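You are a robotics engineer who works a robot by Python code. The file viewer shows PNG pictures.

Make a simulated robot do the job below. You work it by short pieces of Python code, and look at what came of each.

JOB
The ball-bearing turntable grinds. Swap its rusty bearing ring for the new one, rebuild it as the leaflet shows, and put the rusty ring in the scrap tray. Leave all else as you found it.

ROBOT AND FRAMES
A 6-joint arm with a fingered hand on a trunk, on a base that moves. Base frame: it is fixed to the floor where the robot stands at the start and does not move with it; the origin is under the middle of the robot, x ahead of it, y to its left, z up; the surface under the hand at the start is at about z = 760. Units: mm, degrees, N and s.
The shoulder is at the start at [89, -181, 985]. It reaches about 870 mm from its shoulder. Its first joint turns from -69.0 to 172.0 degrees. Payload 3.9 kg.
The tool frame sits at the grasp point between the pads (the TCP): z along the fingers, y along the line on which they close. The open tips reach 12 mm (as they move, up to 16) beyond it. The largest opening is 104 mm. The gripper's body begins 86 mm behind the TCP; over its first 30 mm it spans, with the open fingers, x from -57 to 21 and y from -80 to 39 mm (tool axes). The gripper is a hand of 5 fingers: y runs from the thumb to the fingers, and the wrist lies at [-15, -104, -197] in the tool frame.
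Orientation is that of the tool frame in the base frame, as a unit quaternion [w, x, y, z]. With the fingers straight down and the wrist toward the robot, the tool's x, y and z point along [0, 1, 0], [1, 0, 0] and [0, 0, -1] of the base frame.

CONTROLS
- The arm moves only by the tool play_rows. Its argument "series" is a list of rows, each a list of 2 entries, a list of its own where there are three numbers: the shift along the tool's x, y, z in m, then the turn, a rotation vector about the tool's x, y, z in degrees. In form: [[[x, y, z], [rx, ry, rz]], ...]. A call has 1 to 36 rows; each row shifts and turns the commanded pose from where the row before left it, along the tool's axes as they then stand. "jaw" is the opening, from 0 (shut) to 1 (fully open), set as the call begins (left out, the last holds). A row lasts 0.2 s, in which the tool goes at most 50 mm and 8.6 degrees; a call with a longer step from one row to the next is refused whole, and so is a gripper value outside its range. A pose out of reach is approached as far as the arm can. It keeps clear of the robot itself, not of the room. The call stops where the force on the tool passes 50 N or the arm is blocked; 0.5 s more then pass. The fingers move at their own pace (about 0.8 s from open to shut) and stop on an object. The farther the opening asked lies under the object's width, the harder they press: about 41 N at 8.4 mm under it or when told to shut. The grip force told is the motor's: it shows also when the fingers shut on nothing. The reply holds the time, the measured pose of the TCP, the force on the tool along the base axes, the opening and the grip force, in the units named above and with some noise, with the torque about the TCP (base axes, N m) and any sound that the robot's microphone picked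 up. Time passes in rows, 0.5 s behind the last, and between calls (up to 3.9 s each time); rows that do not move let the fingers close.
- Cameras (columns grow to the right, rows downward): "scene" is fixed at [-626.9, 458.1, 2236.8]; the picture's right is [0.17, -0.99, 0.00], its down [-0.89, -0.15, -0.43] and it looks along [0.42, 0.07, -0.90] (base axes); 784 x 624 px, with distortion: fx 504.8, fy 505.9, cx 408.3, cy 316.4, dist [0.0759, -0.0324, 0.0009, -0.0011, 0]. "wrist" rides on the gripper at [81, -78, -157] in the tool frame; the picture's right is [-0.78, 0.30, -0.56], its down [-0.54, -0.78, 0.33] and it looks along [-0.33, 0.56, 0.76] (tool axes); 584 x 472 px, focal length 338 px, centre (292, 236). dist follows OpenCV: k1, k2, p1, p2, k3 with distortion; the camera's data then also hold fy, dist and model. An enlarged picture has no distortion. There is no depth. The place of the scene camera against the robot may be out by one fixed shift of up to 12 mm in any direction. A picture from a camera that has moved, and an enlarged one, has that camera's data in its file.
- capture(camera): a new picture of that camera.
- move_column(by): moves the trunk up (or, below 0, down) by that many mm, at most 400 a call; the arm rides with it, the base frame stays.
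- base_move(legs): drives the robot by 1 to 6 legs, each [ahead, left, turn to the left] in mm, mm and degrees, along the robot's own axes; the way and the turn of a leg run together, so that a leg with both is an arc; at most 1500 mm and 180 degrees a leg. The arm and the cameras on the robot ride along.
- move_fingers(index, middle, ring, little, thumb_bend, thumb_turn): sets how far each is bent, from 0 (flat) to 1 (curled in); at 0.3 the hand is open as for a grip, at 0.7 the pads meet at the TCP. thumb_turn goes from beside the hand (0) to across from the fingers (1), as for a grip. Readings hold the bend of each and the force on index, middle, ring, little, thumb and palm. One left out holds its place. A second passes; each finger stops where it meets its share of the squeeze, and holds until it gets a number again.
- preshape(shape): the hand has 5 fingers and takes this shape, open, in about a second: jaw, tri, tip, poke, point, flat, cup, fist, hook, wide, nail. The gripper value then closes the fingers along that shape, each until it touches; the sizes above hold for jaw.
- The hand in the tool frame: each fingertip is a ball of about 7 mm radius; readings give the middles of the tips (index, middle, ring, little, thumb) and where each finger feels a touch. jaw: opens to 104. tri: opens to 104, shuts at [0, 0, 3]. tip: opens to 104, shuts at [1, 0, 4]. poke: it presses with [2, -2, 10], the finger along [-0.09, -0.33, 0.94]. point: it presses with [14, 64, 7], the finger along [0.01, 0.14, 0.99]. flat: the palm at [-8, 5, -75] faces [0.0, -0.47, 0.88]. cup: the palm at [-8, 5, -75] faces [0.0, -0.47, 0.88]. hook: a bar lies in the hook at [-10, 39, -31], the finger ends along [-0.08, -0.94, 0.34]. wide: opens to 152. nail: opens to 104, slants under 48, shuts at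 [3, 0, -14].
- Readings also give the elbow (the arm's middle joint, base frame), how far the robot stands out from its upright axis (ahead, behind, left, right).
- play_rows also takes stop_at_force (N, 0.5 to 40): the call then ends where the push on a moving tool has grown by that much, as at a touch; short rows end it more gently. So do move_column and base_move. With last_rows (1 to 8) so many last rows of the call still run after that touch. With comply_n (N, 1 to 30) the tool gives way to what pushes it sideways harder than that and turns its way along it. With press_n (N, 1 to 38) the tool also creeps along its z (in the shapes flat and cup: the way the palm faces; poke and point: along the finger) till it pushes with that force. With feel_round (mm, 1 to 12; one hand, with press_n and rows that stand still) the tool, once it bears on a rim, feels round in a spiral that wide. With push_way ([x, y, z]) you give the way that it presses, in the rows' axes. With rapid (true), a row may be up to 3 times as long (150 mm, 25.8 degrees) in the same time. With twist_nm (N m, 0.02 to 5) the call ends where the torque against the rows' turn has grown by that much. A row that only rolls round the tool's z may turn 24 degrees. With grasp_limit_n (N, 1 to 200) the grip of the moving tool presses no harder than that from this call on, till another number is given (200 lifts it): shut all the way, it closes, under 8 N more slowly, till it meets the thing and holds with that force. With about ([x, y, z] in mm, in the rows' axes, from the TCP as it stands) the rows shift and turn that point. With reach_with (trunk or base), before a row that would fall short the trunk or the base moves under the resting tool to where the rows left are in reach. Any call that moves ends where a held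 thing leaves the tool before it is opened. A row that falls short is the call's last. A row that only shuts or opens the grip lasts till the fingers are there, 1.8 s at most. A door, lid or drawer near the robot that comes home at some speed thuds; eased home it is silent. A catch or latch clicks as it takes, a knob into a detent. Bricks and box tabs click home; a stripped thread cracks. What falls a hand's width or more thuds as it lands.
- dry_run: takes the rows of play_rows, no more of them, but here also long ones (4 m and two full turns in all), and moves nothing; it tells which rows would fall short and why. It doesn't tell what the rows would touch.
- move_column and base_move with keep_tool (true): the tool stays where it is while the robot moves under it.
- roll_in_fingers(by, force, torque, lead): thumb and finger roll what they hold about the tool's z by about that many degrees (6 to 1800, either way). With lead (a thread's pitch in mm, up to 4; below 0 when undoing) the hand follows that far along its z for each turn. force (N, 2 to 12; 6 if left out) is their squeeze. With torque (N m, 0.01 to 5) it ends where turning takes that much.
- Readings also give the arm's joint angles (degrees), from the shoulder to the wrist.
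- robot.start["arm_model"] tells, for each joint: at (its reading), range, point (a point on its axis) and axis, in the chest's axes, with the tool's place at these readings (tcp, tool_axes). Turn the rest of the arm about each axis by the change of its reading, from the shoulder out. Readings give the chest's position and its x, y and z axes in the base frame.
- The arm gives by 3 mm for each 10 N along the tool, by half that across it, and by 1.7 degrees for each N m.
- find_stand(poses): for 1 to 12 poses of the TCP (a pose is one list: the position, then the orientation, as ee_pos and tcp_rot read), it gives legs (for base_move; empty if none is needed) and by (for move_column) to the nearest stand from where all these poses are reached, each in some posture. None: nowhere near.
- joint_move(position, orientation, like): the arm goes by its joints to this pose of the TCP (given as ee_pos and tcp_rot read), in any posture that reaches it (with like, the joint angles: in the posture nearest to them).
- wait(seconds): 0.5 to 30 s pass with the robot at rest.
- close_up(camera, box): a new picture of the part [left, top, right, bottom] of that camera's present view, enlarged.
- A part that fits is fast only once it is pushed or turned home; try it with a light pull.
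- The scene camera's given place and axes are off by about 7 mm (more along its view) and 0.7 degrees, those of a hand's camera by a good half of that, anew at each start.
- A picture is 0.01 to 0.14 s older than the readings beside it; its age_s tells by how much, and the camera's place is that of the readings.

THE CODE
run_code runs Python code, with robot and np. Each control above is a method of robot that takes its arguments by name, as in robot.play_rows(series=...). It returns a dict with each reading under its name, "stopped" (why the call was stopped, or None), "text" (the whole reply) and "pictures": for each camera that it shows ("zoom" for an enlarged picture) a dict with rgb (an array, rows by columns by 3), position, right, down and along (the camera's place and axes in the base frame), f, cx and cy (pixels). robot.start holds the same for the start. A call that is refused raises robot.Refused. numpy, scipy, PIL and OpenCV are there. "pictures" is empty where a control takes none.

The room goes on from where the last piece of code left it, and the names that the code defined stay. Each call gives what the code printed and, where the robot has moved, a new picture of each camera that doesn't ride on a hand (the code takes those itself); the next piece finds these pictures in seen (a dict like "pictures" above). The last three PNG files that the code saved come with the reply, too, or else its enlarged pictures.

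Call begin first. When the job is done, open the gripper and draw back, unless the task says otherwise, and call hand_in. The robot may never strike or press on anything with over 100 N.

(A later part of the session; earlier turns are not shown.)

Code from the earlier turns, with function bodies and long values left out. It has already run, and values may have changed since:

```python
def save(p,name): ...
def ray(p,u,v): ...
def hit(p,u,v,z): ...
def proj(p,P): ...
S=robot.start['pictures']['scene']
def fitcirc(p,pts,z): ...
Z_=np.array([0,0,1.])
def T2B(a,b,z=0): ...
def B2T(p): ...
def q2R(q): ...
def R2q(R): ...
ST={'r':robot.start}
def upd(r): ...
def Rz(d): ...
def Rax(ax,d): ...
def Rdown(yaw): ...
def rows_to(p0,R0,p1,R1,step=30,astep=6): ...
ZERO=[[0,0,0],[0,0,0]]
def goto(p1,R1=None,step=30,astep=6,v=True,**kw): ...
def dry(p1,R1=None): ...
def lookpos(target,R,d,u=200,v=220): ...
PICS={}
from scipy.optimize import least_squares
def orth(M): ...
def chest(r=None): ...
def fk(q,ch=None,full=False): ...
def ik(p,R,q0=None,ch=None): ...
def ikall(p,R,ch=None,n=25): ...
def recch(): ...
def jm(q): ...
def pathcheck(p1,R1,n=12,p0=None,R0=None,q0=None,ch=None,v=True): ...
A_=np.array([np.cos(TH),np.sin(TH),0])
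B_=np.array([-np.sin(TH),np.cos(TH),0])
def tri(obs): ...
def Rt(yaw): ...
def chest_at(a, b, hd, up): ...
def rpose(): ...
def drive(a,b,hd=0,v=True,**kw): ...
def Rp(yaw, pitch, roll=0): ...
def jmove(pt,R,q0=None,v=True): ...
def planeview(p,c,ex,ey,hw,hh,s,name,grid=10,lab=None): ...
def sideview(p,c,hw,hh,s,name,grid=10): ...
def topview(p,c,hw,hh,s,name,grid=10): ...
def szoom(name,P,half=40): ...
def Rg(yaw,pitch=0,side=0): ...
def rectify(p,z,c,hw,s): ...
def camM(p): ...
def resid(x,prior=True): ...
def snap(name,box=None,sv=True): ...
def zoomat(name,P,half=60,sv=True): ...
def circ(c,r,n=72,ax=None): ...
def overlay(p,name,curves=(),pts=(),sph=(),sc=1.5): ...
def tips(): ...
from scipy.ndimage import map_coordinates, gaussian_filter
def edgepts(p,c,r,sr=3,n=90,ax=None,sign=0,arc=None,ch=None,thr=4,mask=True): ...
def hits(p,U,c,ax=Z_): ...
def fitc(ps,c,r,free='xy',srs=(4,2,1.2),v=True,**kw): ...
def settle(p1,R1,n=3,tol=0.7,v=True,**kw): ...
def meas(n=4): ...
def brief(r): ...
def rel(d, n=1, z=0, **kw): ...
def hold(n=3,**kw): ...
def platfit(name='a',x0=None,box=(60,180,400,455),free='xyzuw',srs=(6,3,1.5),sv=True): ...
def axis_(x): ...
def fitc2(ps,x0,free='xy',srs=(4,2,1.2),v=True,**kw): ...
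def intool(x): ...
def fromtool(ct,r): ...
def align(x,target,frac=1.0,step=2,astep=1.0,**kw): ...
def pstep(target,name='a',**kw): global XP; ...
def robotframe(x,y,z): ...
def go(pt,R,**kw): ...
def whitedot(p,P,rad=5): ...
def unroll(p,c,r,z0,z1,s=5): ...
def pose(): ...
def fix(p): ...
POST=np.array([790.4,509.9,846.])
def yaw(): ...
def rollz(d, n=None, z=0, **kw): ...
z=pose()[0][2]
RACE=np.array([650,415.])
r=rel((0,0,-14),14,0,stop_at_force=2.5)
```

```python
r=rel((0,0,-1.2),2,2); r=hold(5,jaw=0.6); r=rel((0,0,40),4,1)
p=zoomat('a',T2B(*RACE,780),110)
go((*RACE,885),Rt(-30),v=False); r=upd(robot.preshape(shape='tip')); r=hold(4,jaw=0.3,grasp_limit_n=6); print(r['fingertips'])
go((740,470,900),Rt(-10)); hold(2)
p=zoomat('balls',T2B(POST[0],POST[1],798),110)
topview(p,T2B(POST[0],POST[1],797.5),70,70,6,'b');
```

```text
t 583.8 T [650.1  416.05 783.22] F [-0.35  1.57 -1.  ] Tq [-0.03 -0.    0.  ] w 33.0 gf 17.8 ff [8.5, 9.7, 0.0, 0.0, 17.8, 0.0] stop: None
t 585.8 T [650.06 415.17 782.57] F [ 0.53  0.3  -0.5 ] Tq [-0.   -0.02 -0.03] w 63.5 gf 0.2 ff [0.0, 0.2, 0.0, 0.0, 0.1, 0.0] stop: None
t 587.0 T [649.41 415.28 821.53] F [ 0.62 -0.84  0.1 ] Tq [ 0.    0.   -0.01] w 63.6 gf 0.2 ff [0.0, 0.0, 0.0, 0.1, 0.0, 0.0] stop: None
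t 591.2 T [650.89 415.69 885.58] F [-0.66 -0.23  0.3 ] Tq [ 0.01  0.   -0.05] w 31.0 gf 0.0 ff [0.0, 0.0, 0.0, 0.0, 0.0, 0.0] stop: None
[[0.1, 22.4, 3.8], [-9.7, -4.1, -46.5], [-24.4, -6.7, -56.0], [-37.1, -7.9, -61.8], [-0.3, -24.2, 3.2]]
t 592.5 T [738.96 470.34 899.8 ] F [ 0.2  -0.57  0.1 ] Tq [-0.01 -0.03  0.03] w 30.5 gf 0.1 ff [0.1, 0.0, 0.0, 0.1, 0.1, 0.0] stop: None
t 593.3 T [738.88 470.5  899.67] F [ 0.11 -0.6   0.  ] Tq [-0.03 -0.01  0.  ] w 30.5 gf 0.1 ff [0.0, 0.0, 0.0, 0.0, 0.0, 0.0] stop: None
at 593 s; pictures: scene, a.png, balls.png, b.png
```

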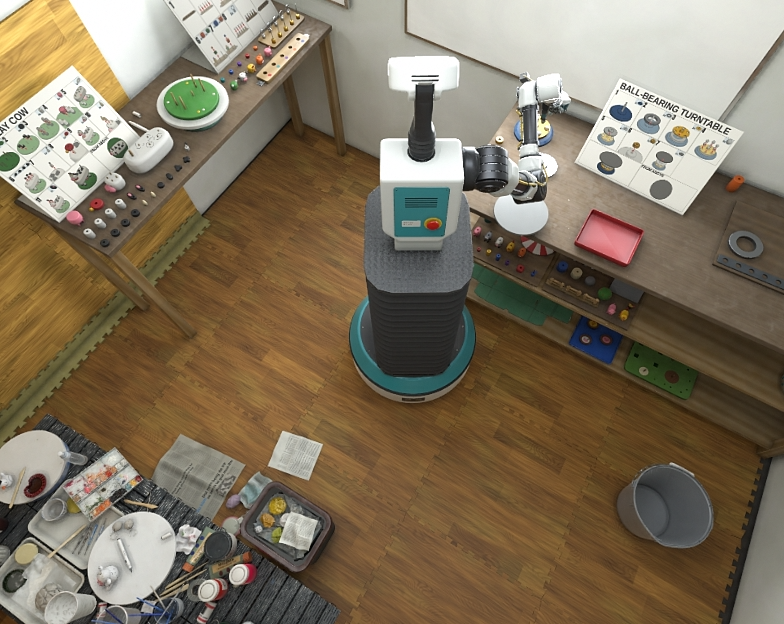

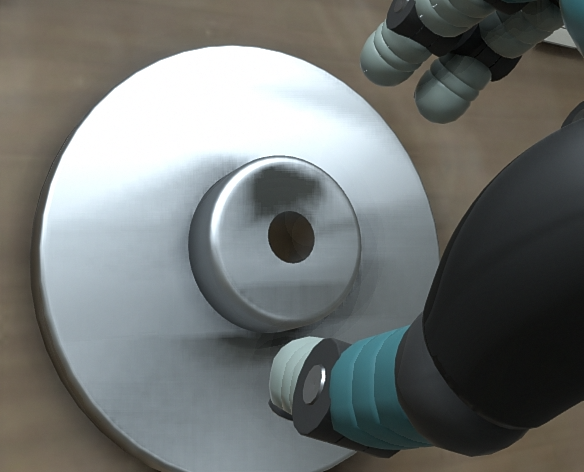

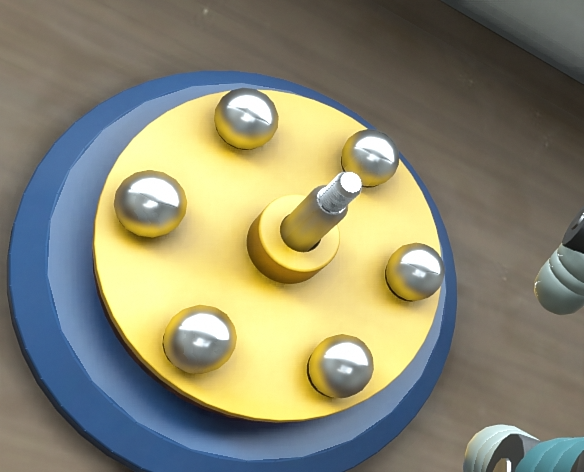

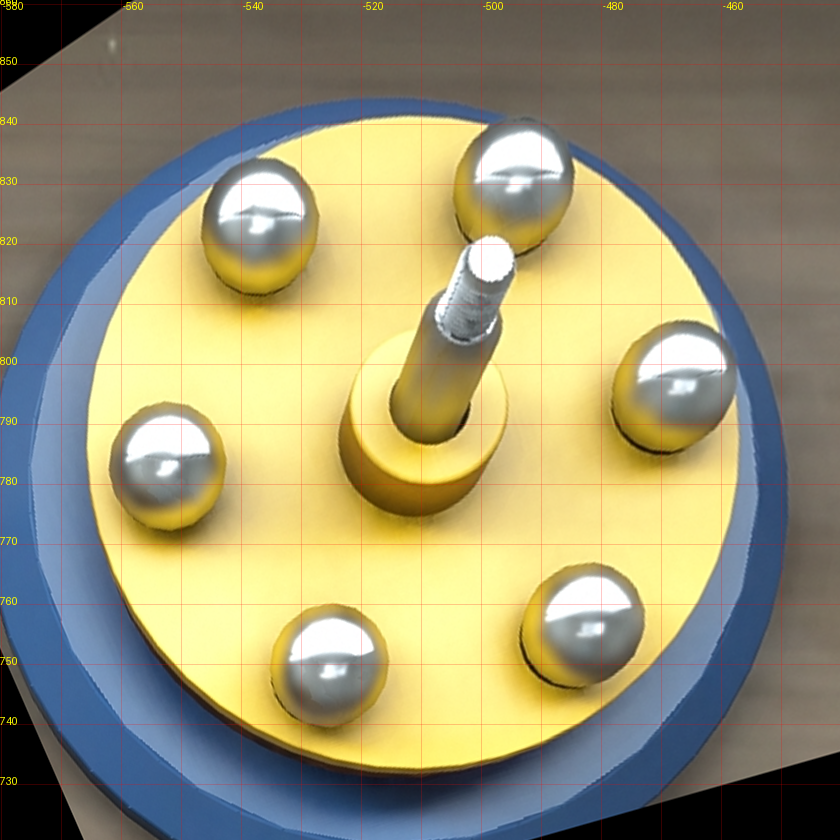

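```python
RB=9.75
def fitball(p,c,free='xy',r=RB,srs=(3.5,1.8,1.0),v=False):
    x=np.r_[np.array(c,float),r]; idx=[{'x':0,'y':1,'z':2,'r':3}[k] for k in free]
    for sr in srs:
        C=T2B(*x[:3]); d=p['position']-C; d/=np.linalg.norm(d); ax=d+1e-3*A_; ax/=np.linalg.norm(ax)
        U=edgepts(p,C,x[3],sr,n=60,ax=ax,thr=3,mask=False)
        D=hits(p,U,C,ax)-p['position']; D/=np.linalg.norm(D,axis=1)[:,None]
        def f(y):
            xx=x.copy(); xx[idx]=y; return np.linalg.norm(np.cross(T2B(*xx[:3])-p['position'],D),axis=1)-xx[3]
        s_=least_squares(f,x[idx],loss='soft_l1',f_scale=.3); s_=least_squares(f,s_.x,loss='cauchy',f_scale=.15); x[idx]=s_.x
    inl=int((np.abs(s_.fun)<.3).sum())
    if v: print('ball',x,'inl',inl,'/',len(U))
    return x,inl
BL=np.array([fitball(PICS['balls'],(*c,797.5),'xyr',v=True)[0] for c in [(783,552.2),(823,537),(829.5,494.5),(796,468),(756.5,483.5),(750,525.3)]])
print(BL.mean(0)); print(fitc2(PICS['balls'],[790,510,791.5,55.7,0,0],'xyr',(3,1.5,1),sign=-1,thr=6,arc=(80,280)))
c=BL[3]; th=np.degrees(np.arctan2(c[1]-POST[1],c[0]-POST[0])); print(th)
go((c[0],c[1],870),Rt(th+90),v=False); go((c[0],c[1],825),Rt(th+90),step=10,stop_at_force=4); hold(2)
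p=zoomat('a',T2B(*c[:3]),70); x,n=fitball(p,c[:3],'xyr',v=True); print(x[:3]-B2T(pose()[0]))
overlay(p,'a',sph=[(T2B(*x[:3]),x[3])]+[(t,7) for t in tips()[[0,4]]]); szoom('b',T2B(790,490,830),40);
```

```text
ball [781.77 552.72 797.5    8.81] inl 32 / 60
ball [822.98 537.01 797.5    9.74] inl 55 / 60
ball [828.15 495.18 797.5    9.27] inl 28 / 54
ball [796.31 468.09 797.5    9.8 ] inl 40 / 60
ball [756.49 481.28 797.5    8.05] inl 40 / 60
ball [748.34 525.75 797.5    8.9 ] inl 25 / 60
[789.01 510.01 797.5    9.09]
fit [789.87 510.22 791.5   55.48   0.     0.  ] n [85] inl 75 med px 0.13
[789.87 510.22 791.5   55.48   0.     0.  ]
-82.55965010934081
t 596.6 T [795.63 467.8  823.09] F [ 0.07 -0.5  -0.1 ] Tq [-0.05 -0.01  0.02] w 30.5 gf 0.1 ff [0.0, 0.0, 0.0, 0.0, 0.0, 0.0] stop: None
t 597.1 T [795.33 467.62 823.31] F [ 0.48 -0.46 -0.3 ] Tq [-0.01 -0.01  0.  ] w 30.5 gf 0.0 ff [0.0, 0.0, 0.0, 0.0, 0.0, 0.0] stop: None
ball [796.74 467.84 797.5    9.82] inl 44 / 60
[  1.41   0.22 -25.81]
at 597 s; pictures: scene, a.png, b.png
```

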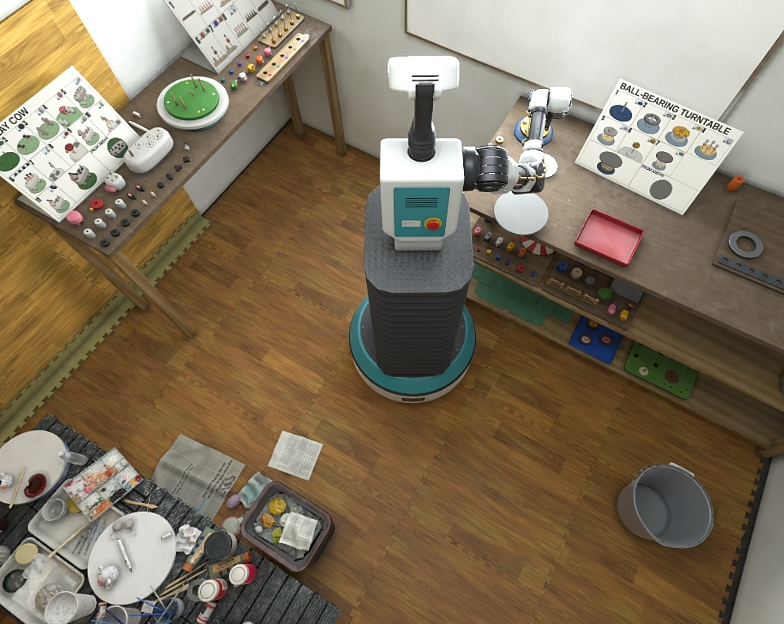

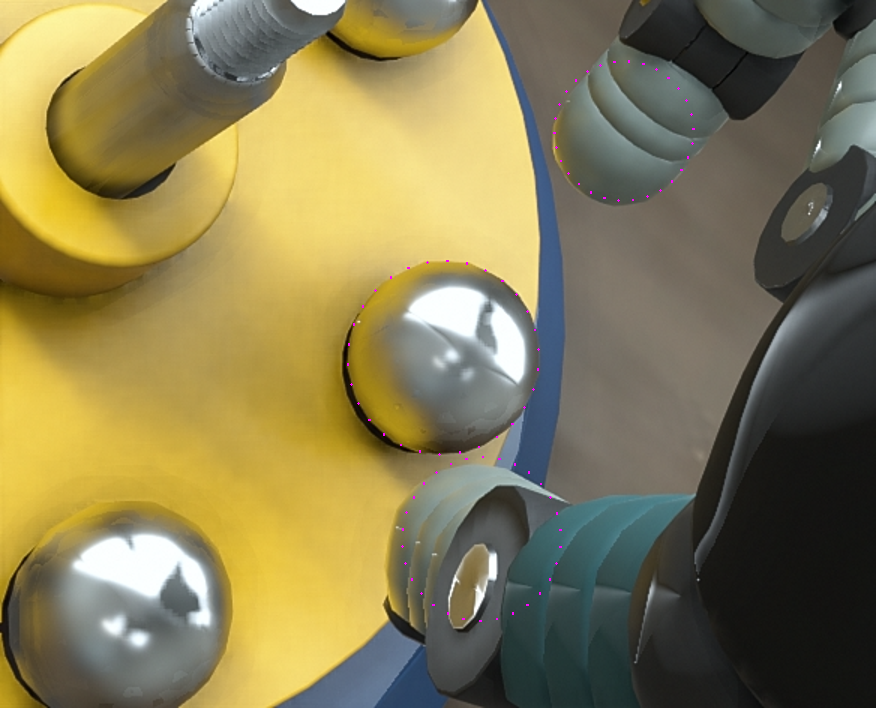

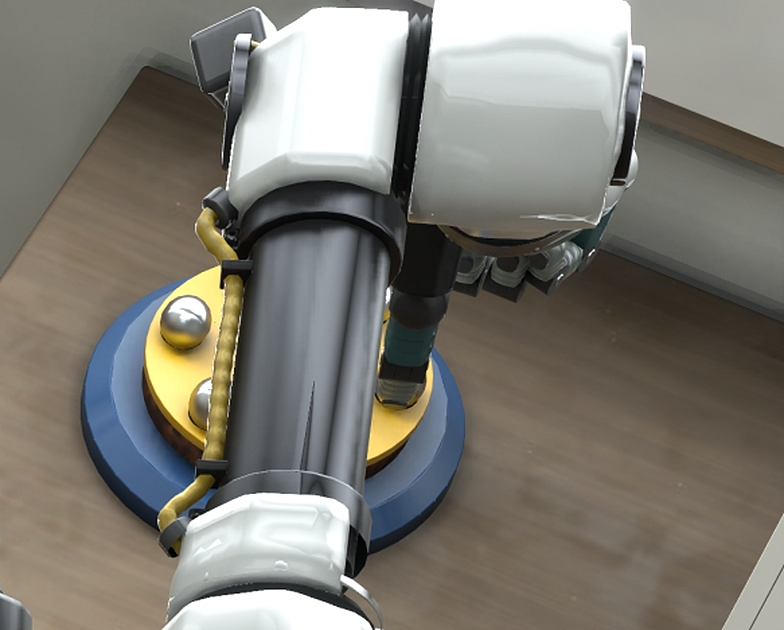

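```python
RB=9.8
d=x[:3]-B2T(pose()[0])
r=rel((d[0],d[1]-0.3,-15),5,1); 
r=rel((0,0,-9),18,0,stop_at_force=1.5); print(r.get('touch'),r['fingertips'])
zt=pose()[0][2]
r=rel((0,0,0.6),1,2)
r=hold(6,jaw=0.0,grasp_limit_n=5); print(r['fingertips'],r.get('touch'))
p=zoomat('a',T2B(*x[:3]),60)
r=rel((0,0,24),6,1); print(r['fingertips'],r.get('touch'))
p=zoomat('b',pose()[0],60)
```

```text
t 598.4 T [796.82 467.76 807.57] F [-0.05 -0.76 -0.3 ] Tq [ 0.02 -0.02  0.03] w 30.5 gf 0.3 ff [0.1, 0.1, 0.0, 0.1, 0.0, 0.0] stop: None
t 600.8 T [797.5  467.05 804.31] F [-0.13  0.38  0.2 ] Tq [0.01 0.03 0.04] w 33.0 gf 0.1 ff [0.1, 0.0, 0.0, 0.0, 0.0, 0.1] stop: stopped in row 9: the force on the tool changed by as much as was asked; the commanded pose now lies on the row's line, as far along as the tool got
None [[0.1, 22.4, 3.8], [-9.7, -4.1, -46.5], [-24.4, -6.7, -56.0], [-37.1, -7.9, -61.8], [0.2, -22.8, 1.9]]
t 601.5 T [796.65 467.99 805.21] F [-0.19 -0.07  0.  ] Tq [-0.02 -0.03 -0.01] w 30.8 gf 0.0 ff [0.0, 0.0, 0.0, 0.0, 0.0, 0.0] stop: None
t 603.5 T [796.71 467.98 805.34] F [-0.15 -0.16  0.9 ] Tq [-0.01 -0.    0.01] w 10.0 gf 4.5 ff [5.7, 0.0, 0.0, 0.0, 5.8, 0.0] stop: None
[[-0.3, 13.4, 5.8], [-8.5, -3.1, -56.6], [-25.0, -5.1, -63.6], [-35.1, -5.9, -69.7], [-0.3, -15.0, 3.2]] [[-0.4, 10.0, 6.4], None, None, None, [0.0, -10.4, 5.0]]
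t 605.1 T [796.24 468.25 828.59] F [ 0.3  -0.53 -0.8 ] Tq [-0.01 -0.03 -0.01] w 10.0 gf 5.4 ff [5.3, 0.0, 0.0, 0.1, 5.3, 0.1] stop: None
[[-0.3, 13.4, 5.8], [-8.5, -3.1, -56.6], [-25.2, -4.1, -64.5], [-35.1, -5.9, -69.7], [-0.3, -15.0, 3.2]] [[-0.2, 10.0, 6.1], None, None, None, [-1.2, -9.8, 4.4]]
at 605 s; pictures: scene, a.png, b.png
```

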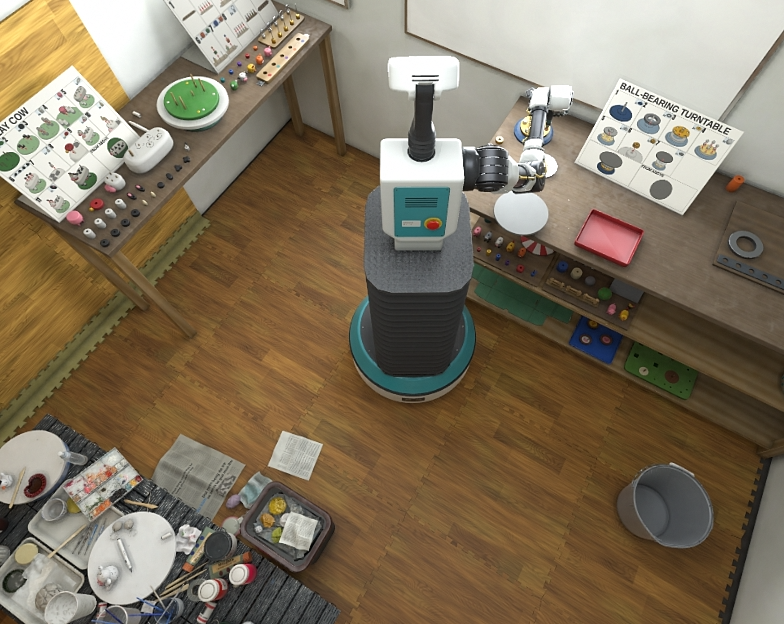

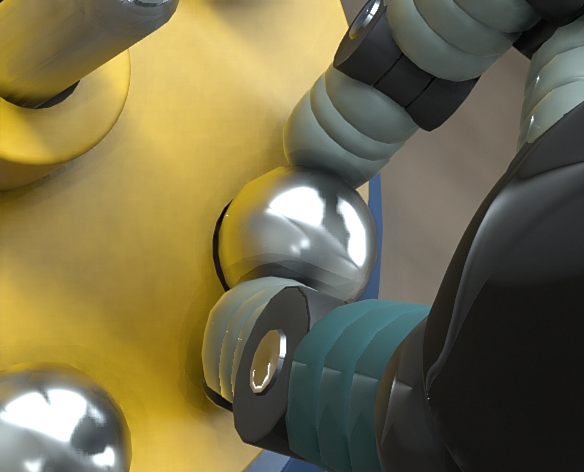

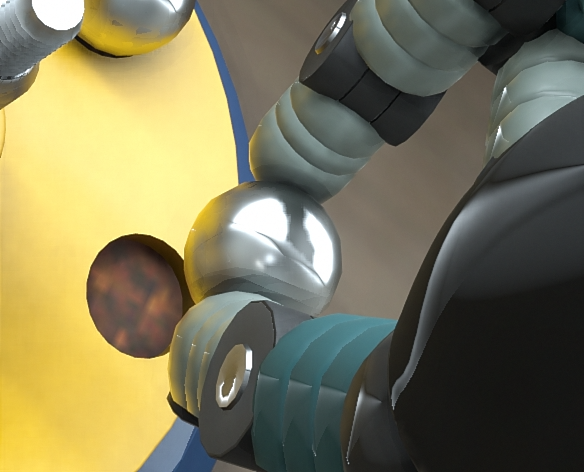

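```python
p0,R0=pose(); go((p0@A_,p0@B_,900),R0,step=15)
for z in (250,300,350): c,rr,e=fitcirc(S,[(618,503),(665,463),(713,505),(672,547),(700,535),(632,477)],z); print(z,B2T(c),rr,e)
print(B2T(hit(S,652,513,0)))
for st in ((30,40,-10),(30,60,-20),(30,20,0)):
    ch=chest_at(*st,145)
    for pt in ((563,-278,784),(563,-488,784),(563,-488,880),(652,-316,780),(652,-316,900)):
        for yw in (0,-20):
            q,e=ik(T2B(*pt),Rt(yw),[30,20,0,90,5,-80,20],ch); print(st,pt,yw,q.round(),round(e,1),B2T(fk(q,ch,True)[2][2]).round())
```

```text
t 606.5 T [794.98 467.86 900.19] F [-0.54  0.34  0.2 ] Tq [-0.02  0.06 -0.05] w 10.0 gf 5.1 ff [5.2, 0.0, 0.1, 0.0, 5.2, 0.1] stop: None
250 [-117.27 -499.42] 150.41479325585416 13.653478112969584
300 [-133.05 -481.28] 146.62944009358404 13.30987336883322
350 [-148.83 -463.14] 142.8440869313148 12.966268624696792
[-101.22 -554.2     0.  ]
(30, 40, -10) (563, -278, 784) 0 [ 26.   1.   0.  86.   8. -73. -10.] 0.0 [ 176. -180.  915.]
(30, 40, -10) (563, -278, 784) -20 [ 25.  -4.   0.  85. -11. -71.  11.] 0.0 [ 177. -149.  914.]
(30, 40, -10) (563, -488, 784) 0 [ 41.  24.   0.  56.  35. -63. -26.] 0.0 [ 205. -317.  991.]
(30, 40, -10) (563, -488, 784) -20 [ 37.  21.   0.  62.  17. -61.   0.] 0.0 [ 198. -297.  970.]
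(30, 40, -10) (563, -488, 880) 0 [ 43.  28.   0.  70.  35. -77. -19.] 0.0 [ 204. -334. 1004.]
(30, 40, -10) (563, -488, 880) -20 [ 40.  24.   0.  74.  19. -75.   3.] 0.0 [ 203. -313.  986.]
(30, 40, -10) (652, -316, 780) 0 [ 46.   3.   0.  53.  11. -60. -14.] 0.0 [ 262. -207.  986.]
(30, 40, -10) (652, -316, 780) -20 [ 44.  -1.   0.  53.  -8. -58.  12.] 0.0 [ 259. -183.  978.]
(30, 40, -10) (652, -316, 900) 0 [ 50.   4.   0.  68.  10. -79. -11.] 0.0 [ 275. -212. 1003.]
(30, 40, -10) (652, -316, 900) -20 [ 49.  -1.   0.  68.  -7. -77.  10.] 0.0 [ 276. -186.  997.]
(30, 60, -20) (563, -278, 784) 0 [ 34.  -8.   0.  75.   5. -70. -18.] 0.0 [ 187. -146.  941.]
(30, 60, -20) (563, -278, 784) -20 [ 32. -12.   0.  74. -13. -66.   4.] 0.0 [ 187. -117.  940.]
(30, 60, -20) (563, -488, 784) 0 [ 66.  13.   0.  16.  31. -50. -44.] 1.1 [ 247. -295. 1089.]
(30, 60, -20) (563, -488, 784) -20 [ 53.  10.   0.  39.  13. -53. -10.] 0.0 [ 222. -268. 1021.]
(30, 60, -20) (563, -488, 880) 0 [ 58.  15.   0.  48.  27. -72. -31.] 0.0 [ 225. -296. 1050.]
(30, 60, -20) (563, -488, 880) -20 [ 53.  11.   0.  56.  12. -70.  -7.] 0.0 [ 220. -274. 1023.]
(30, 60, -20) (652, -316, 780) 0 [ 62.  -5.   0.  23.  10. -47. -21.] 0.0 [ 280. -196. 1062.]
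(30, 60, -20) (652, -316, 780) -20 [ 56.  -8.   0.  29. -11. -47.  10.] 0.0 [ 271. -172. 1037.]
(30, 60, -20) (652, -316, 900) 0 [ 59.  -6.   0.  51.   7. -71. -16.] 0.0 [ 274. -190. 1049.]
(30, 60, -20) (652, -316, 900) -20 [ 57. -10.   0.  52. -10. -69.   6.] 0.0 [ 273. -166. 1039.]
(30, 20, 0) (563, -278, 784) 0 [ 17.  12.   0.  96.  12. -74.   1.] 0.0 [ 163. -232.  902.]
(30, 20, 0) (563, -278, 784) -20 [ 18.   5.   0.  94.  -7. -74.  20.] 0.0 [ 168. -195.  897.]
(30, 20, 0) (563, -488, 784) 0 [ 24.  38.   0.  73.  43. -61. -12.] 0.0 [ 173. -370.  976.]
(30, 20, 0) (563, -488, 784) -20 [ 22.  34.   0.  77.  24. -61.  14.] 0.0 [ 170. -350.  959.]
(30, 20, 0) (563, -488, 880) 0 [ 25.  45.   0.  85.  47. -71.  -4.] 0.0 [ 170. -400. 1005.]
(30, 20, 0) (563, -488, 880) -20 [ 24.  41.   0.  88.  29. -74.  18.] 0.0 [ 173. -380.  985.]
(30, 20, 0) (652, -316, 780) 0 [ 35.  13.   0.  69.  15. -64.  -5.] 0.0 [ 251. -239.  950.]
(30, 20, 0) (652, -316, 780) -20 [ 35.   8.   0.  68.  -4. -64.  18.] 0.0 [ 251. -213.  945.]
(30, 20, 0) (652, -316, 900) 0 [ 40.  15.   0.  82.  15. -83.  -2.] 0.0 [ 273. -251.  973.]
(30, 20, 0) (652, -316, 900) -20 [ 40.  10.   0.  81.  -2. -83.  16.] 0.0 [ 276. -221.  967.]
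at 607 s; pictures: scene
```

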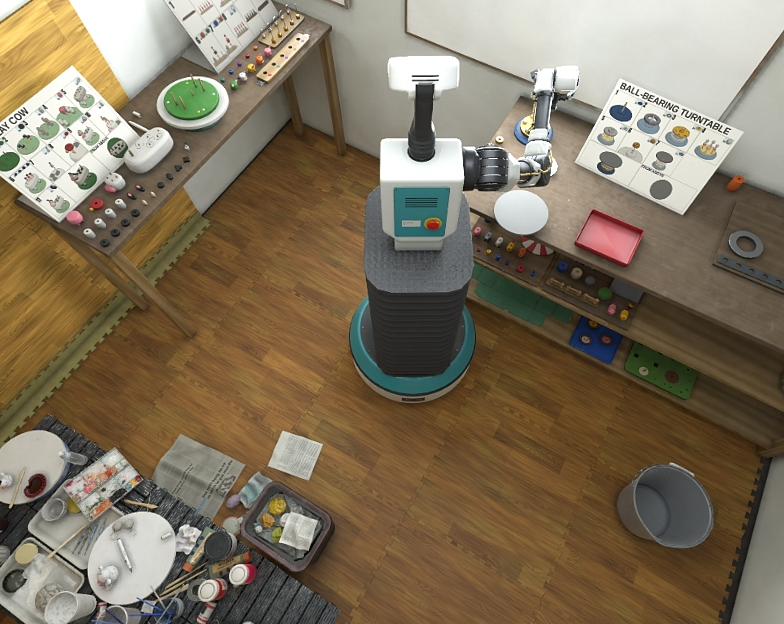

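```python
def route(wps,v=True):
    a,b,h=rpose(); legs=[]
    for w in wps:
        if abs(w[2]-h)>0.7: legs.append([0,0,float(w[2]-h)]); h=w[2]
        d=Rz(-h)@np.array([w[0]-a,w[1]-b,0])
        if np.linalg.norm(d)>4: legs.append([float(d[0]),float(d[1]),0]); a,b=w[0],w[1]
    r=upd(robot.base_move(legs=legs))
    if v: print('robot',np.array(rpose()),'stop',r['stopped'],'t',r['time'],'w',r['grip_width'],r['finger forces'])
    if r['stopped']: raise RuntimeError(r['text'])
    return r
def carry(z=900,x=530,y=-290,**kw):
    pt=B2T(robotframe(x,y,z)); return go(pt,Rt(rpose()[2]-10),step=20,astep=4,v=False,**kw)
def to_strip(): route([(-10,620,rpose()[2]),(-10,60,0),(30,20,0)])
def to_tt(): route([(-10,60,0),(-10,620,0),(35,620,30)])
carry(); to_strip()
HOLES=[np.array([563.3,b,773.]) for b in (-487.5,-445.6,-403.3,-361.2,-319.5,-277.6)]
go((540,-500,850),Rt(0),step=20); hold(2)
p=zoomat('s1',T2B(563,-440,773),130); topview(p,T2B(563,-440,773),90,50,6,'a');
```

```text
robot [36.25 18.64  0.5 ] stop None t 616.3 w 12.5 [5.7, 0.0, 0.1, 0.0, 5.7, 0.0]
t 619.2 T [ 538.23 -499.94  852.11] F [ 0.06  0.13 -0.5 ] Tq [ 0.    0.   -0.02] w 12.6 gf 4.0 ff [5.6, 0.0, 0.0, 0.0, 5.5, 0.1] stop: None
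t 619.6 T [ 538.48 -500.11  851.9 ] F [-0.06 -0.13 -0.7 ] Tq [ 0.01 -0.01 -0.01] w 12.6 gf 5.1 ff [5.5, 0.0, 0.0, 0.1, 5.6, 0.0] stop: None
at 620 s; pictures: scene, s1.png, a.png
```

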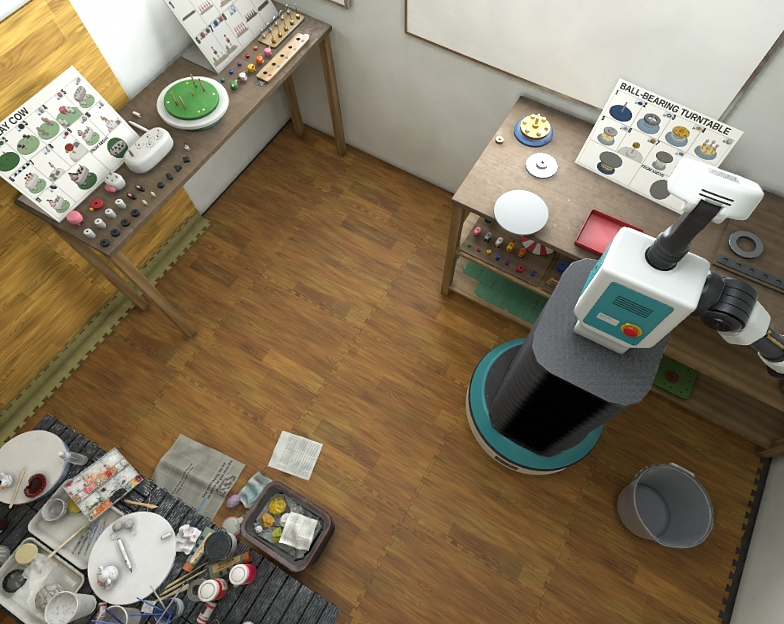

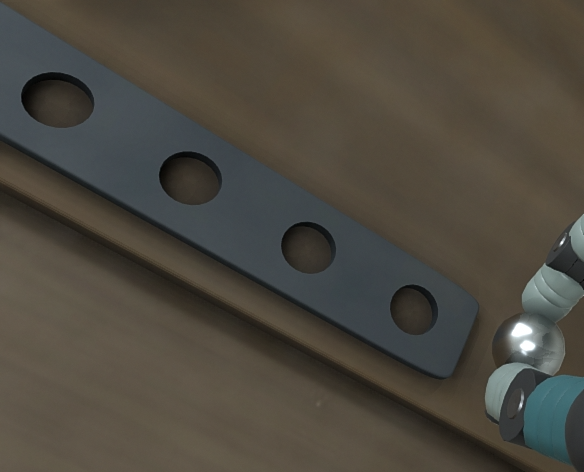

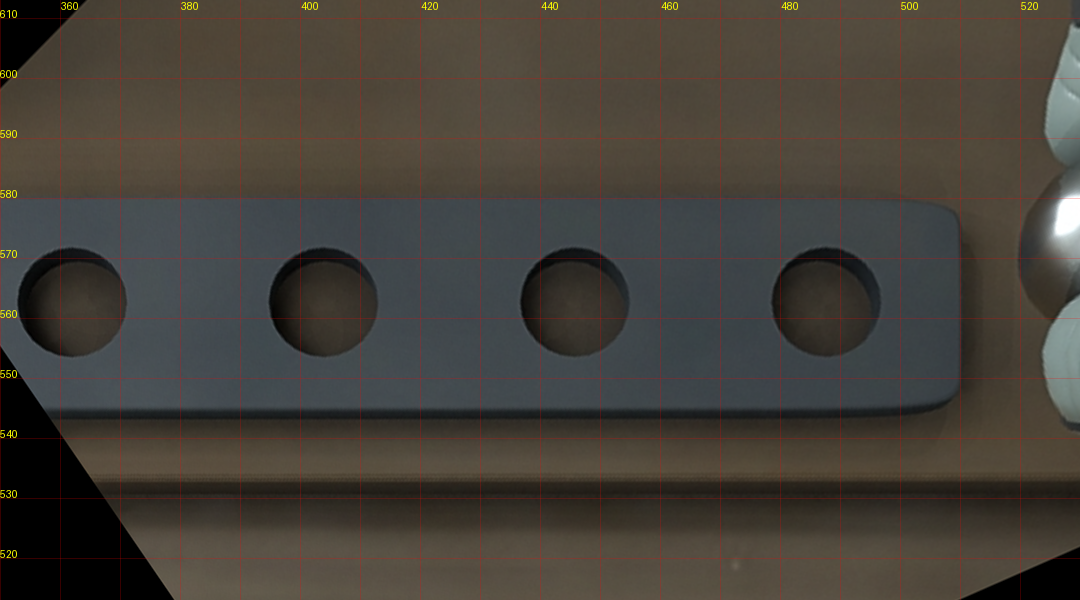

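```python
HOLES=[np.array([562.9,b,773.]) for b in (-487.6,-445.7,-403.7,-361.8,-319.8,-277.8)]
def ballintool():
    t=ST['r'].get('touch')
    ft=np.array(ST['r']['fingertips']); 
    if t and t[0] and t[4]: return (np.array(t[0])+np.array(t[4]))/2*.5+(ft[0]+ft[4])/2*.5+np.array([0,0,1.5])
    return None
def putball(h,name='a'):
    go((h[0],h[1],840),Rt(0),step=20,v=False); go((h[0],h[1],812),Rt(0),step=10,v=False); r=upd(robot.play_rows(series=[ZERO]*2))
    p=zoomat('x',T2B(*h),60,False); x=fitc2(p,[*h,9,0,0],'xy',(3,1.5,1),thr=1.5,n=60)
    P,R=pose(); bt=ballintool(); print('ball in tool',bt)
    if bt is None: raise RuntimeError('no ball')
    d=x[:3]-B2T(P+R@bt); print('d',d)
    if np.linalg.norm(d[:2])>5: raise RuntimeError('far')
    r=rel((d[0],d[1],790-P[2]),5,1)
    r=rel((0,0,-10),16,0,stop_at_force=1.5)
    if not r['stopped']: raise RuntimeError('no touch')
    r=hold(5,jaw=0.3); r=rel((0,0,30),4,1)
    p=zoomat(name,T2B(h[0],h[1],779),60); x,n=fitball(p,(h[0],h[1],778.8),'xy',v=True); return x
putball(HOLES[0]);
```

```text
fit [ 562.54 -488.    773.      9.      0.      0.  ] n [60] inl 44 med px 0.52
ball in tool [ 0.45 -1.27  5.9 ]
d [  1.52   1.52 -33.92]
t 623.3 T [ 563.72 -487.51  790.86] F [ 0.36 -0.72  0.4 ] Tq [-0.03  0.01  0.02] w 11.2 gf 5.6 ff [5.1, 0.0, 0.0, 0.0, 5.4, 0.0] stop: None
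t 625.4 T [ 563.63 -487.15  785.75] F [ 0.83 -0.55  1.  ] Tq [ 0.02  0.02 -0.01] w 11.2 gf 5.2 ff [5.6, 0.0, 0.1, 0.0, 5.8, 0.1] stop: stopped in row 8: the force on the tool changed by as much as was asked; the commanded pose now lies on the row's line, as far along as the tool got
t 627.2 T [ 563.3  -487.59  785.8 ] F [-0.87 -0.52  0.1 ] Tq [ 0.   -0.01  0.  ] w 31.3 gf 0.2 ff [0.0, 0.0, 0.1, 0.1, 0.0, 0.0] stop: None
t 628.4 T [ 564.63 -487.24  816.77] F [ 0.44  0.26 -0.7 ] Tq [-0.    0.03 -0.04] w 31.3 gf 0.1 ff [0.1, 0.0, 0.1, 0.1, 0.0, 0.0] stop: None
ball [ 562.62 -486.46  778.8     9.75] inl 33 / 55
at 628 s; pictures: scene, a.png
```

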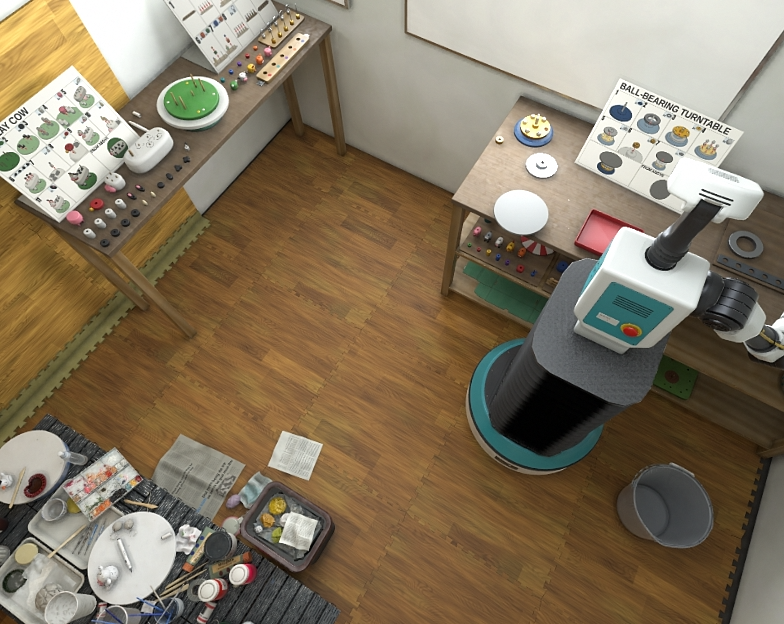

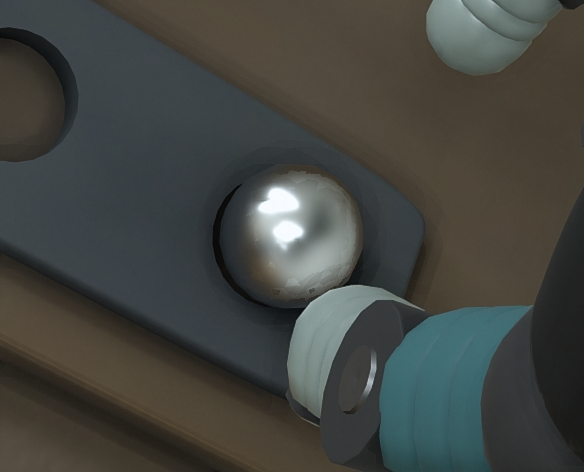

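```python
RC=42.6
def cagepos(th,z=797.5): return np.array([POST[0]+RC*np.cos(np.radians(th)),POST[1]+RC*np.sin(np.radians(th)),z])
def grabball(th,name='a'):
    c=cagepos(th); R=Rt(th+90)
    go((c[0],c[1],890),R,v=False); go((c[0],c[1],825),R,step=10,stop_at_force=4,v=False); upd(robot.play_rows(series=[ZERO]*2))
    p=zoomat('x',T2B(*c),70,False); x,n=fitball(p,c,'xy',r=9.8,srs=(5,3,1.5,1),v=True)
    overlay(p,name,sph=[(T2B(*x[:3]),x[3])],sc=1)
    if n<22 or np.linalg.norm(x[:2]-c[:2])>6: raise RuntimeError('ball fit')
    P,R=pose(); d=x[:3]-B2T(P+R@np.array([0,-0.4,0]))
    r=rel((d[0],d[1],809-P[2]),5,1,stop_at_force=3)
    if r['stopped']: raise RuntimeError('early touch')
    r=rel((0,0,-8),14,0,stop_at_force=1.5)
    r=upd(robot.play_rows(series=[[[0,0,-0.0006],[0,0,0]]]+[ZERO]))
    r=hold(6,jaw=0.0,grasp_limit_n=5); print(r.get('touch'))
    if ballintool() is None or r['grip_width']<8: raise RuntimeError('no ball')
    return x
def turncage(deg,dz=0):
    P,R=pose(); ab=R.T@(T2B(POST[0],POST[1],P[2])-P)
    n=int(abs(deg)/3); r=upd(robot.play_rows(series=[[[0,0,0],[0,0,-deg/n]]]*n+[ZERO],about=ab.tolist(),stop_at_force=4)); brief(r); return r
POST[:2]=(790.2,510.2)
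p0,R0=pose(); go((p0@A_,p0@B_,880),R0,v=False); carry(); to_tt()
x=grabball(-141)
r=turncage(60); zoomat('b',T2B(POST[0],POST[1],798),130);
```

```text
robot [ 37.86 626.71  29.8 ] stop None t 638.6 w 31.3 [0.0, 0.0, 0.1, 0.0, 0.1, 0.1]
ball [756.47 485.02 797.5    9.8 ] inl 24 / 60
t 646.5 T [756.74 485.31 809.41] F [ 0.74 -0.59  0.5 ] Tq [-0.01 -0.   -0.01] w 31.3 gf 0.1 ff [0.0, 0.0, 0.0, 0.0, 0.0, 0.1] stop: None
t 649.0 T [758.93 484.66 804.22] F [ 0.83 -0.55  0.2 ] Tq [ 0.02 -0.    0.01] w 33.4 gf 0.0 ff [0.0, 0.0, 0.0, 0.1, 0.0, 0.1] stop: stopped in row 10: the force on the tool changed by as much as was asked; the commanded pose now lies on the row's line, as far along as the tool got
t 651.6 T [758.88 484.85 804.52] F [-0.1   0.28 -0.3 ] Tq [-0.03 -0.   -0.02] w 16.0 gf 5.2 ff [4.3, 0.0, 0.0, 0.1, 4.3, 0.0] stop: None
[[0.2, 9.2, 5.4], None, None, None, [-0.4, -10.1, 4.0]]
t 654.6 T [776.45 473.78 806.19] F [1.7  1.77 1.4 ] Tq [ 0.01 -0.01  0.02] w 9.5 gf 5.5 ff [3.5, 0.0, 0.0, 0.0, 2.7, 0.1] stop: stopped in row 13: the force on the tool changed by as much as was asked; the commanded pose now lies on the row's line, as far along as the tool got
at 655 s; pictures: scene, a.png, b.png
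```

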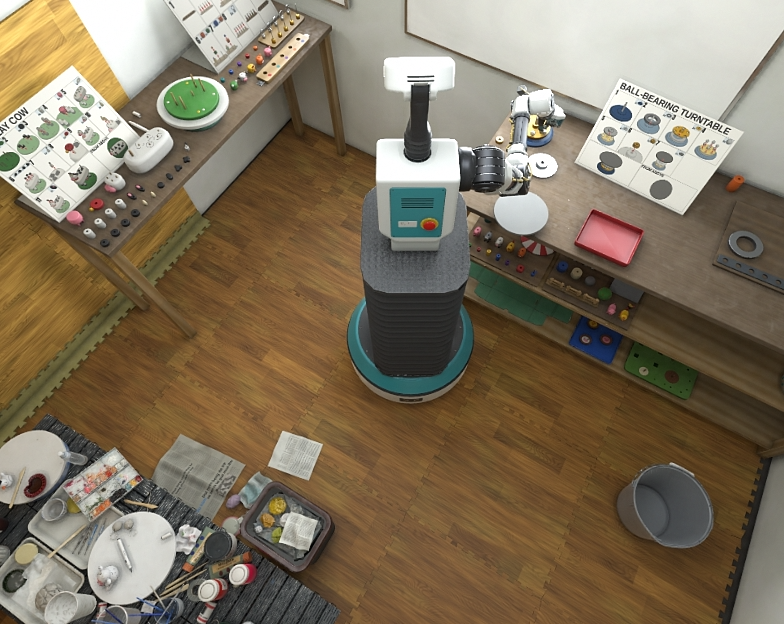

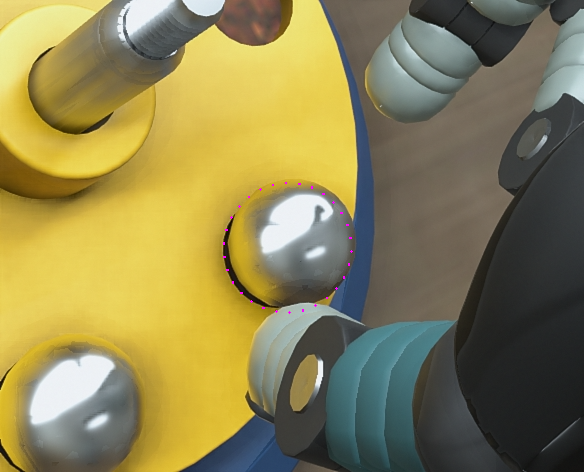

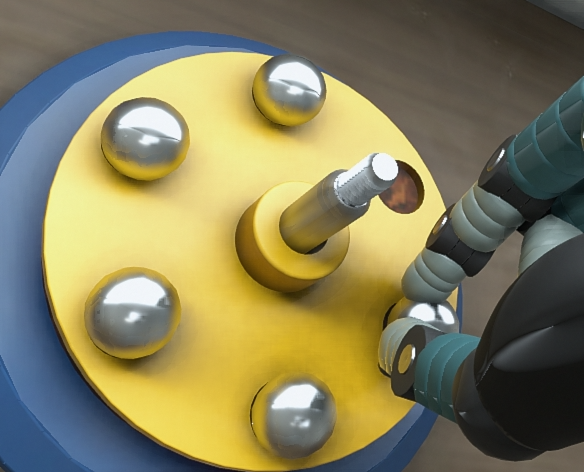

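```python
r=hold(5,jaw=0.3); r=rel((0,0,20),4,2)
p=zoomat('cg',T2B(POST[0],POST[1],795),150)
def cagefit(p,v=True): return fitc2(p,[POST[0],POST[1],792,55.6,0,0],'xyz',(4,2,1),sign=-1,thr=6,arc=(70,290),v=v)
xc=cagefit(p); print(whitedot(p,T2B(*POST)))
xc2=fitc2(p,[POST[0],POST[1],792,55.6,0,0],'xy',(4,2,1),sign=-1,thr=6,arc=(70,290))
topview(p,T2B(POST[0],POST[1],798),70,70,6,'b');
```

```text
t 657.0 T [775.66 472.65 805.68] F [ 0.32  0.01 -0.2 ] Tq [-0.01 -0.   -0.01] w 29.4 gf 0.1 ff [0.0, 0.1, 0.0, 0.1, 0.1, 0.0] stop: None
t 658.3 T [775.29 473.17 825.13] F [-0.15 -0.16 -0.5 ] Tq [0.03 0.02 0.03] w 29.4 gf 0.0 ff [0.1, 0.1, 0.0, 0.0, 0.0, 0.1] stop: None
fit [790.22 509.68 791.28  55.6    0.     0.  ] n [78] inl 70 med px 0.12
[790.49 510.19 846.  ]
fit [789.71 510.   792.    55.6    0.     0.  ] n [79] inl 65 med px 0.25
at 658 s; pictures: scene, cg.png, b.png
```

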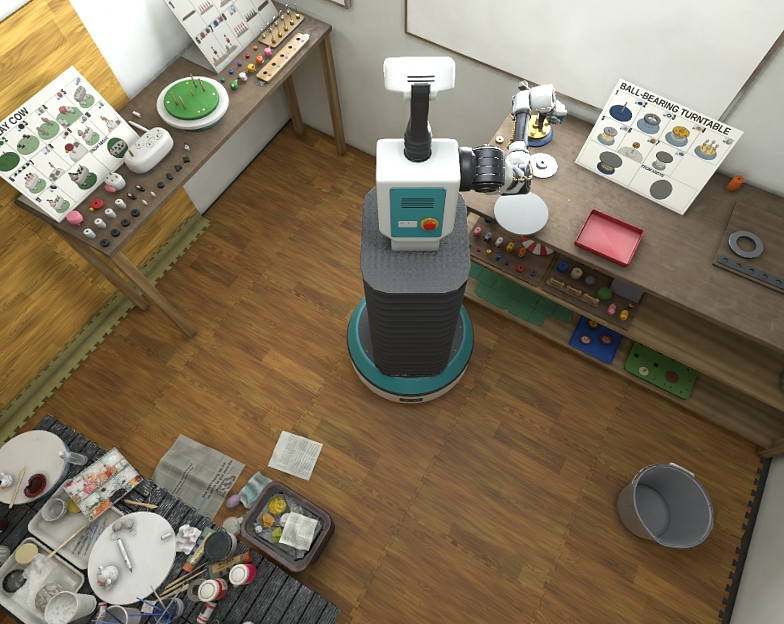

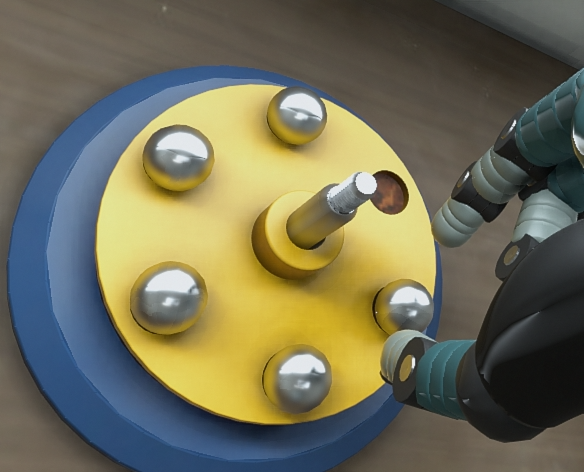

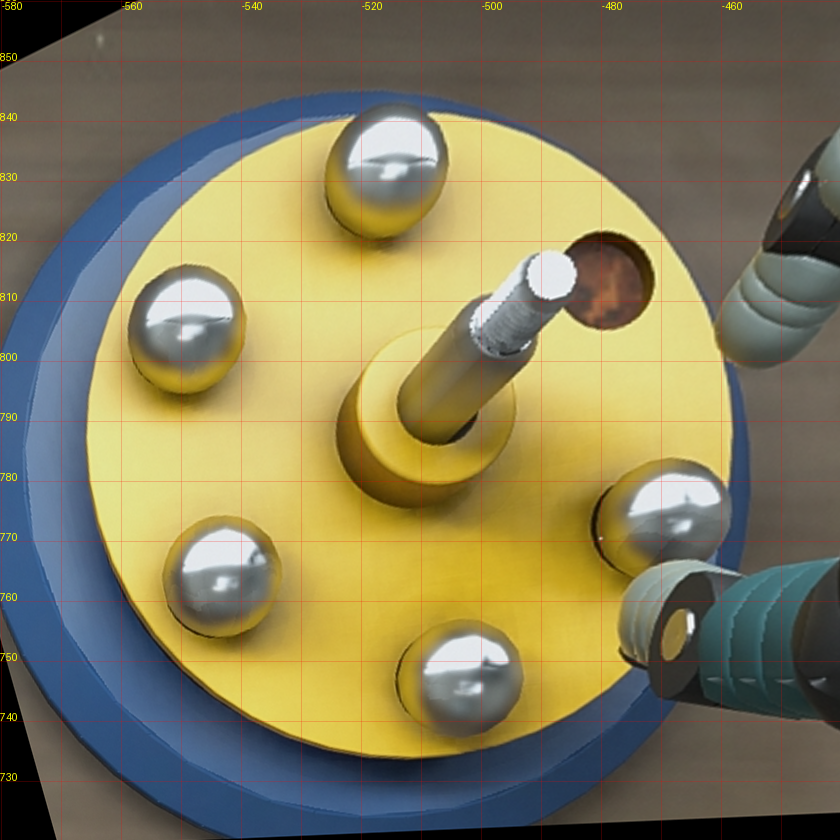

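```python
def cagestate(name='cg',v=True):
    p=zoomat(name,T2B(POST[0],POST[1],795),150,False); xc=cagefit(p,False)
    # angle: darkness of the empty holes on the 42.6 circle (and not yellow)
    im=np.asarray(p['rgb']).astype(float); ths=np.arange(0,360,1.0); sc=[]
    for t in ths:
        c=np.array([xc[0]+RC*np.cos(np.radians(t)),xc[1]+RC*np.sin(np.radians(t)),xc[2]])
        g=lambda r_: map_coordinates(im[...,1],proj(p,circ(T2B(*c),r_,36))[:,::-1].T-.5,order=1,mode='nearest')
        sc.append(np.percentile(g(10.0)-g(7.2),35))
    sc=np.array(sc); t=ths[sc.argmax()]
    c=[xc[0]+RC*np.cos(np.radians(t)),xc[1]+RC*np.sin(np.radians(t)),xc[2],8.6,0,0]
    xh=fitc2(p,c,'xyr',(2,1.2,.8),sign=1,thr=5,n=50,v=False)
    t=np.degrees(np.arctan2(xh[1]-xc[1],xh[0]-xc[0]))
    if v: print('cage',xc[:3],'hole angle',round(t,1),'score',sc.max().round(),'rad',np.hypot(*(xh[:2]-xc[:2])).round(2),'hr',xh[3].round(2))
    return p,xc,t,sc.max()
def near(t,th): return th+((t-th+30)%60-30)
def grabball(th,name='a',first=True):
    c=cagepos(th); R=Rt(th+90)
    if first: go((c[0],c[1],890),R,v=False)
    go((c[0],c[1],826),R,step=10,stop_at_force=4,v=False); upd(robot.play_rows(series=[ZERO]*2))
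    p,xc,t,s=cagestate(); t=near(t,th)
    if s<25 or abs(t-th)>12: raise RuntimeError('cage fit %s'%t)
    c=np.array([xc[0]+RC*np.cos(np.radians(t)),xc[1]+RC*np.sin(np.radians(t)),xc[2]+6.2])
    overlay(p,name,[circ(T2B(*xc[:3]),55.6)],sph=[(T2B(*c),9.8)],sc=1)
    P,R0=pose(); R=Rt(t+90); P1=T2B(c[0],c[1],xc[2]+13.7)-R@np.array([0,-0.4,0])
    r=upd(robot.play_rows(series=rows_to(P,R0,P1+Z_*12,R,6,3)+rows_to(P1+Z_*12,R,P1,R,2)+[ZERO]*2,stop_at_force=3)); brief(r)
    if r['stopped']: raise RuntimeError('early touch')
    r=hold(6,jaw=0.0,grasp_limit_n=5); print(r.get('touch'))
    if ballintool() is None or r['grip_width']<8: raise RuntimeError('no ball')
    return t
def turncage(deg):
    ab=[RC,-0.4,0]
    n=int(abs(deg)/3); r=upd(robot.play_rows(series=[[[0,0,0],[0,0,-deg/n]]]*n+[ZERO],about=ab,stop_at_force=4)); brief(r); return r
t=grabball(-112,first=False); print(t)
r=turncage(-81-t); zoomat('b',T2B(POST[0],POST[1],798),130);
```

```text
cage [790.84 509.34 791.08] hole angle -51.9 score 160.0 rad 42.88 hr 8.48
t 661.9 T [774.38 470.67 804.54] F [-1.82 -0.54  0.1 ] Tq [ 0.01  0.03 -0.03] w 29.4 gf 0.2 ff [0.0, 0.0, 0.0, 0.1, 0.0, 0.0] stop: None
t 663.9 T [774.38 470.67 804.44] F [-0.61  0.21  0.4 ] Tq [-0.01 -0.03  0.01] w 15.6 gf 5.3 ff [4.6, 0.0, 0.0, 0.1, 4.6, 0.0] stop: None
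[[-0.4, 8.8, 4.7], None, None, None, [0.3, -10.9, 3.7]]
-111.86224968456872
t 666.6 T [796.49 468.71 807.43] F [-0.36  0.72  4.  ] Tq [ 0.04 -0.02  0.02] w 9.3 gf 4.8 ff [3.5, 0.1, 0.0, 0.0, 3.8, 0.0] stop: None
at 668 s; pictures: scene, a.png, b.png
```

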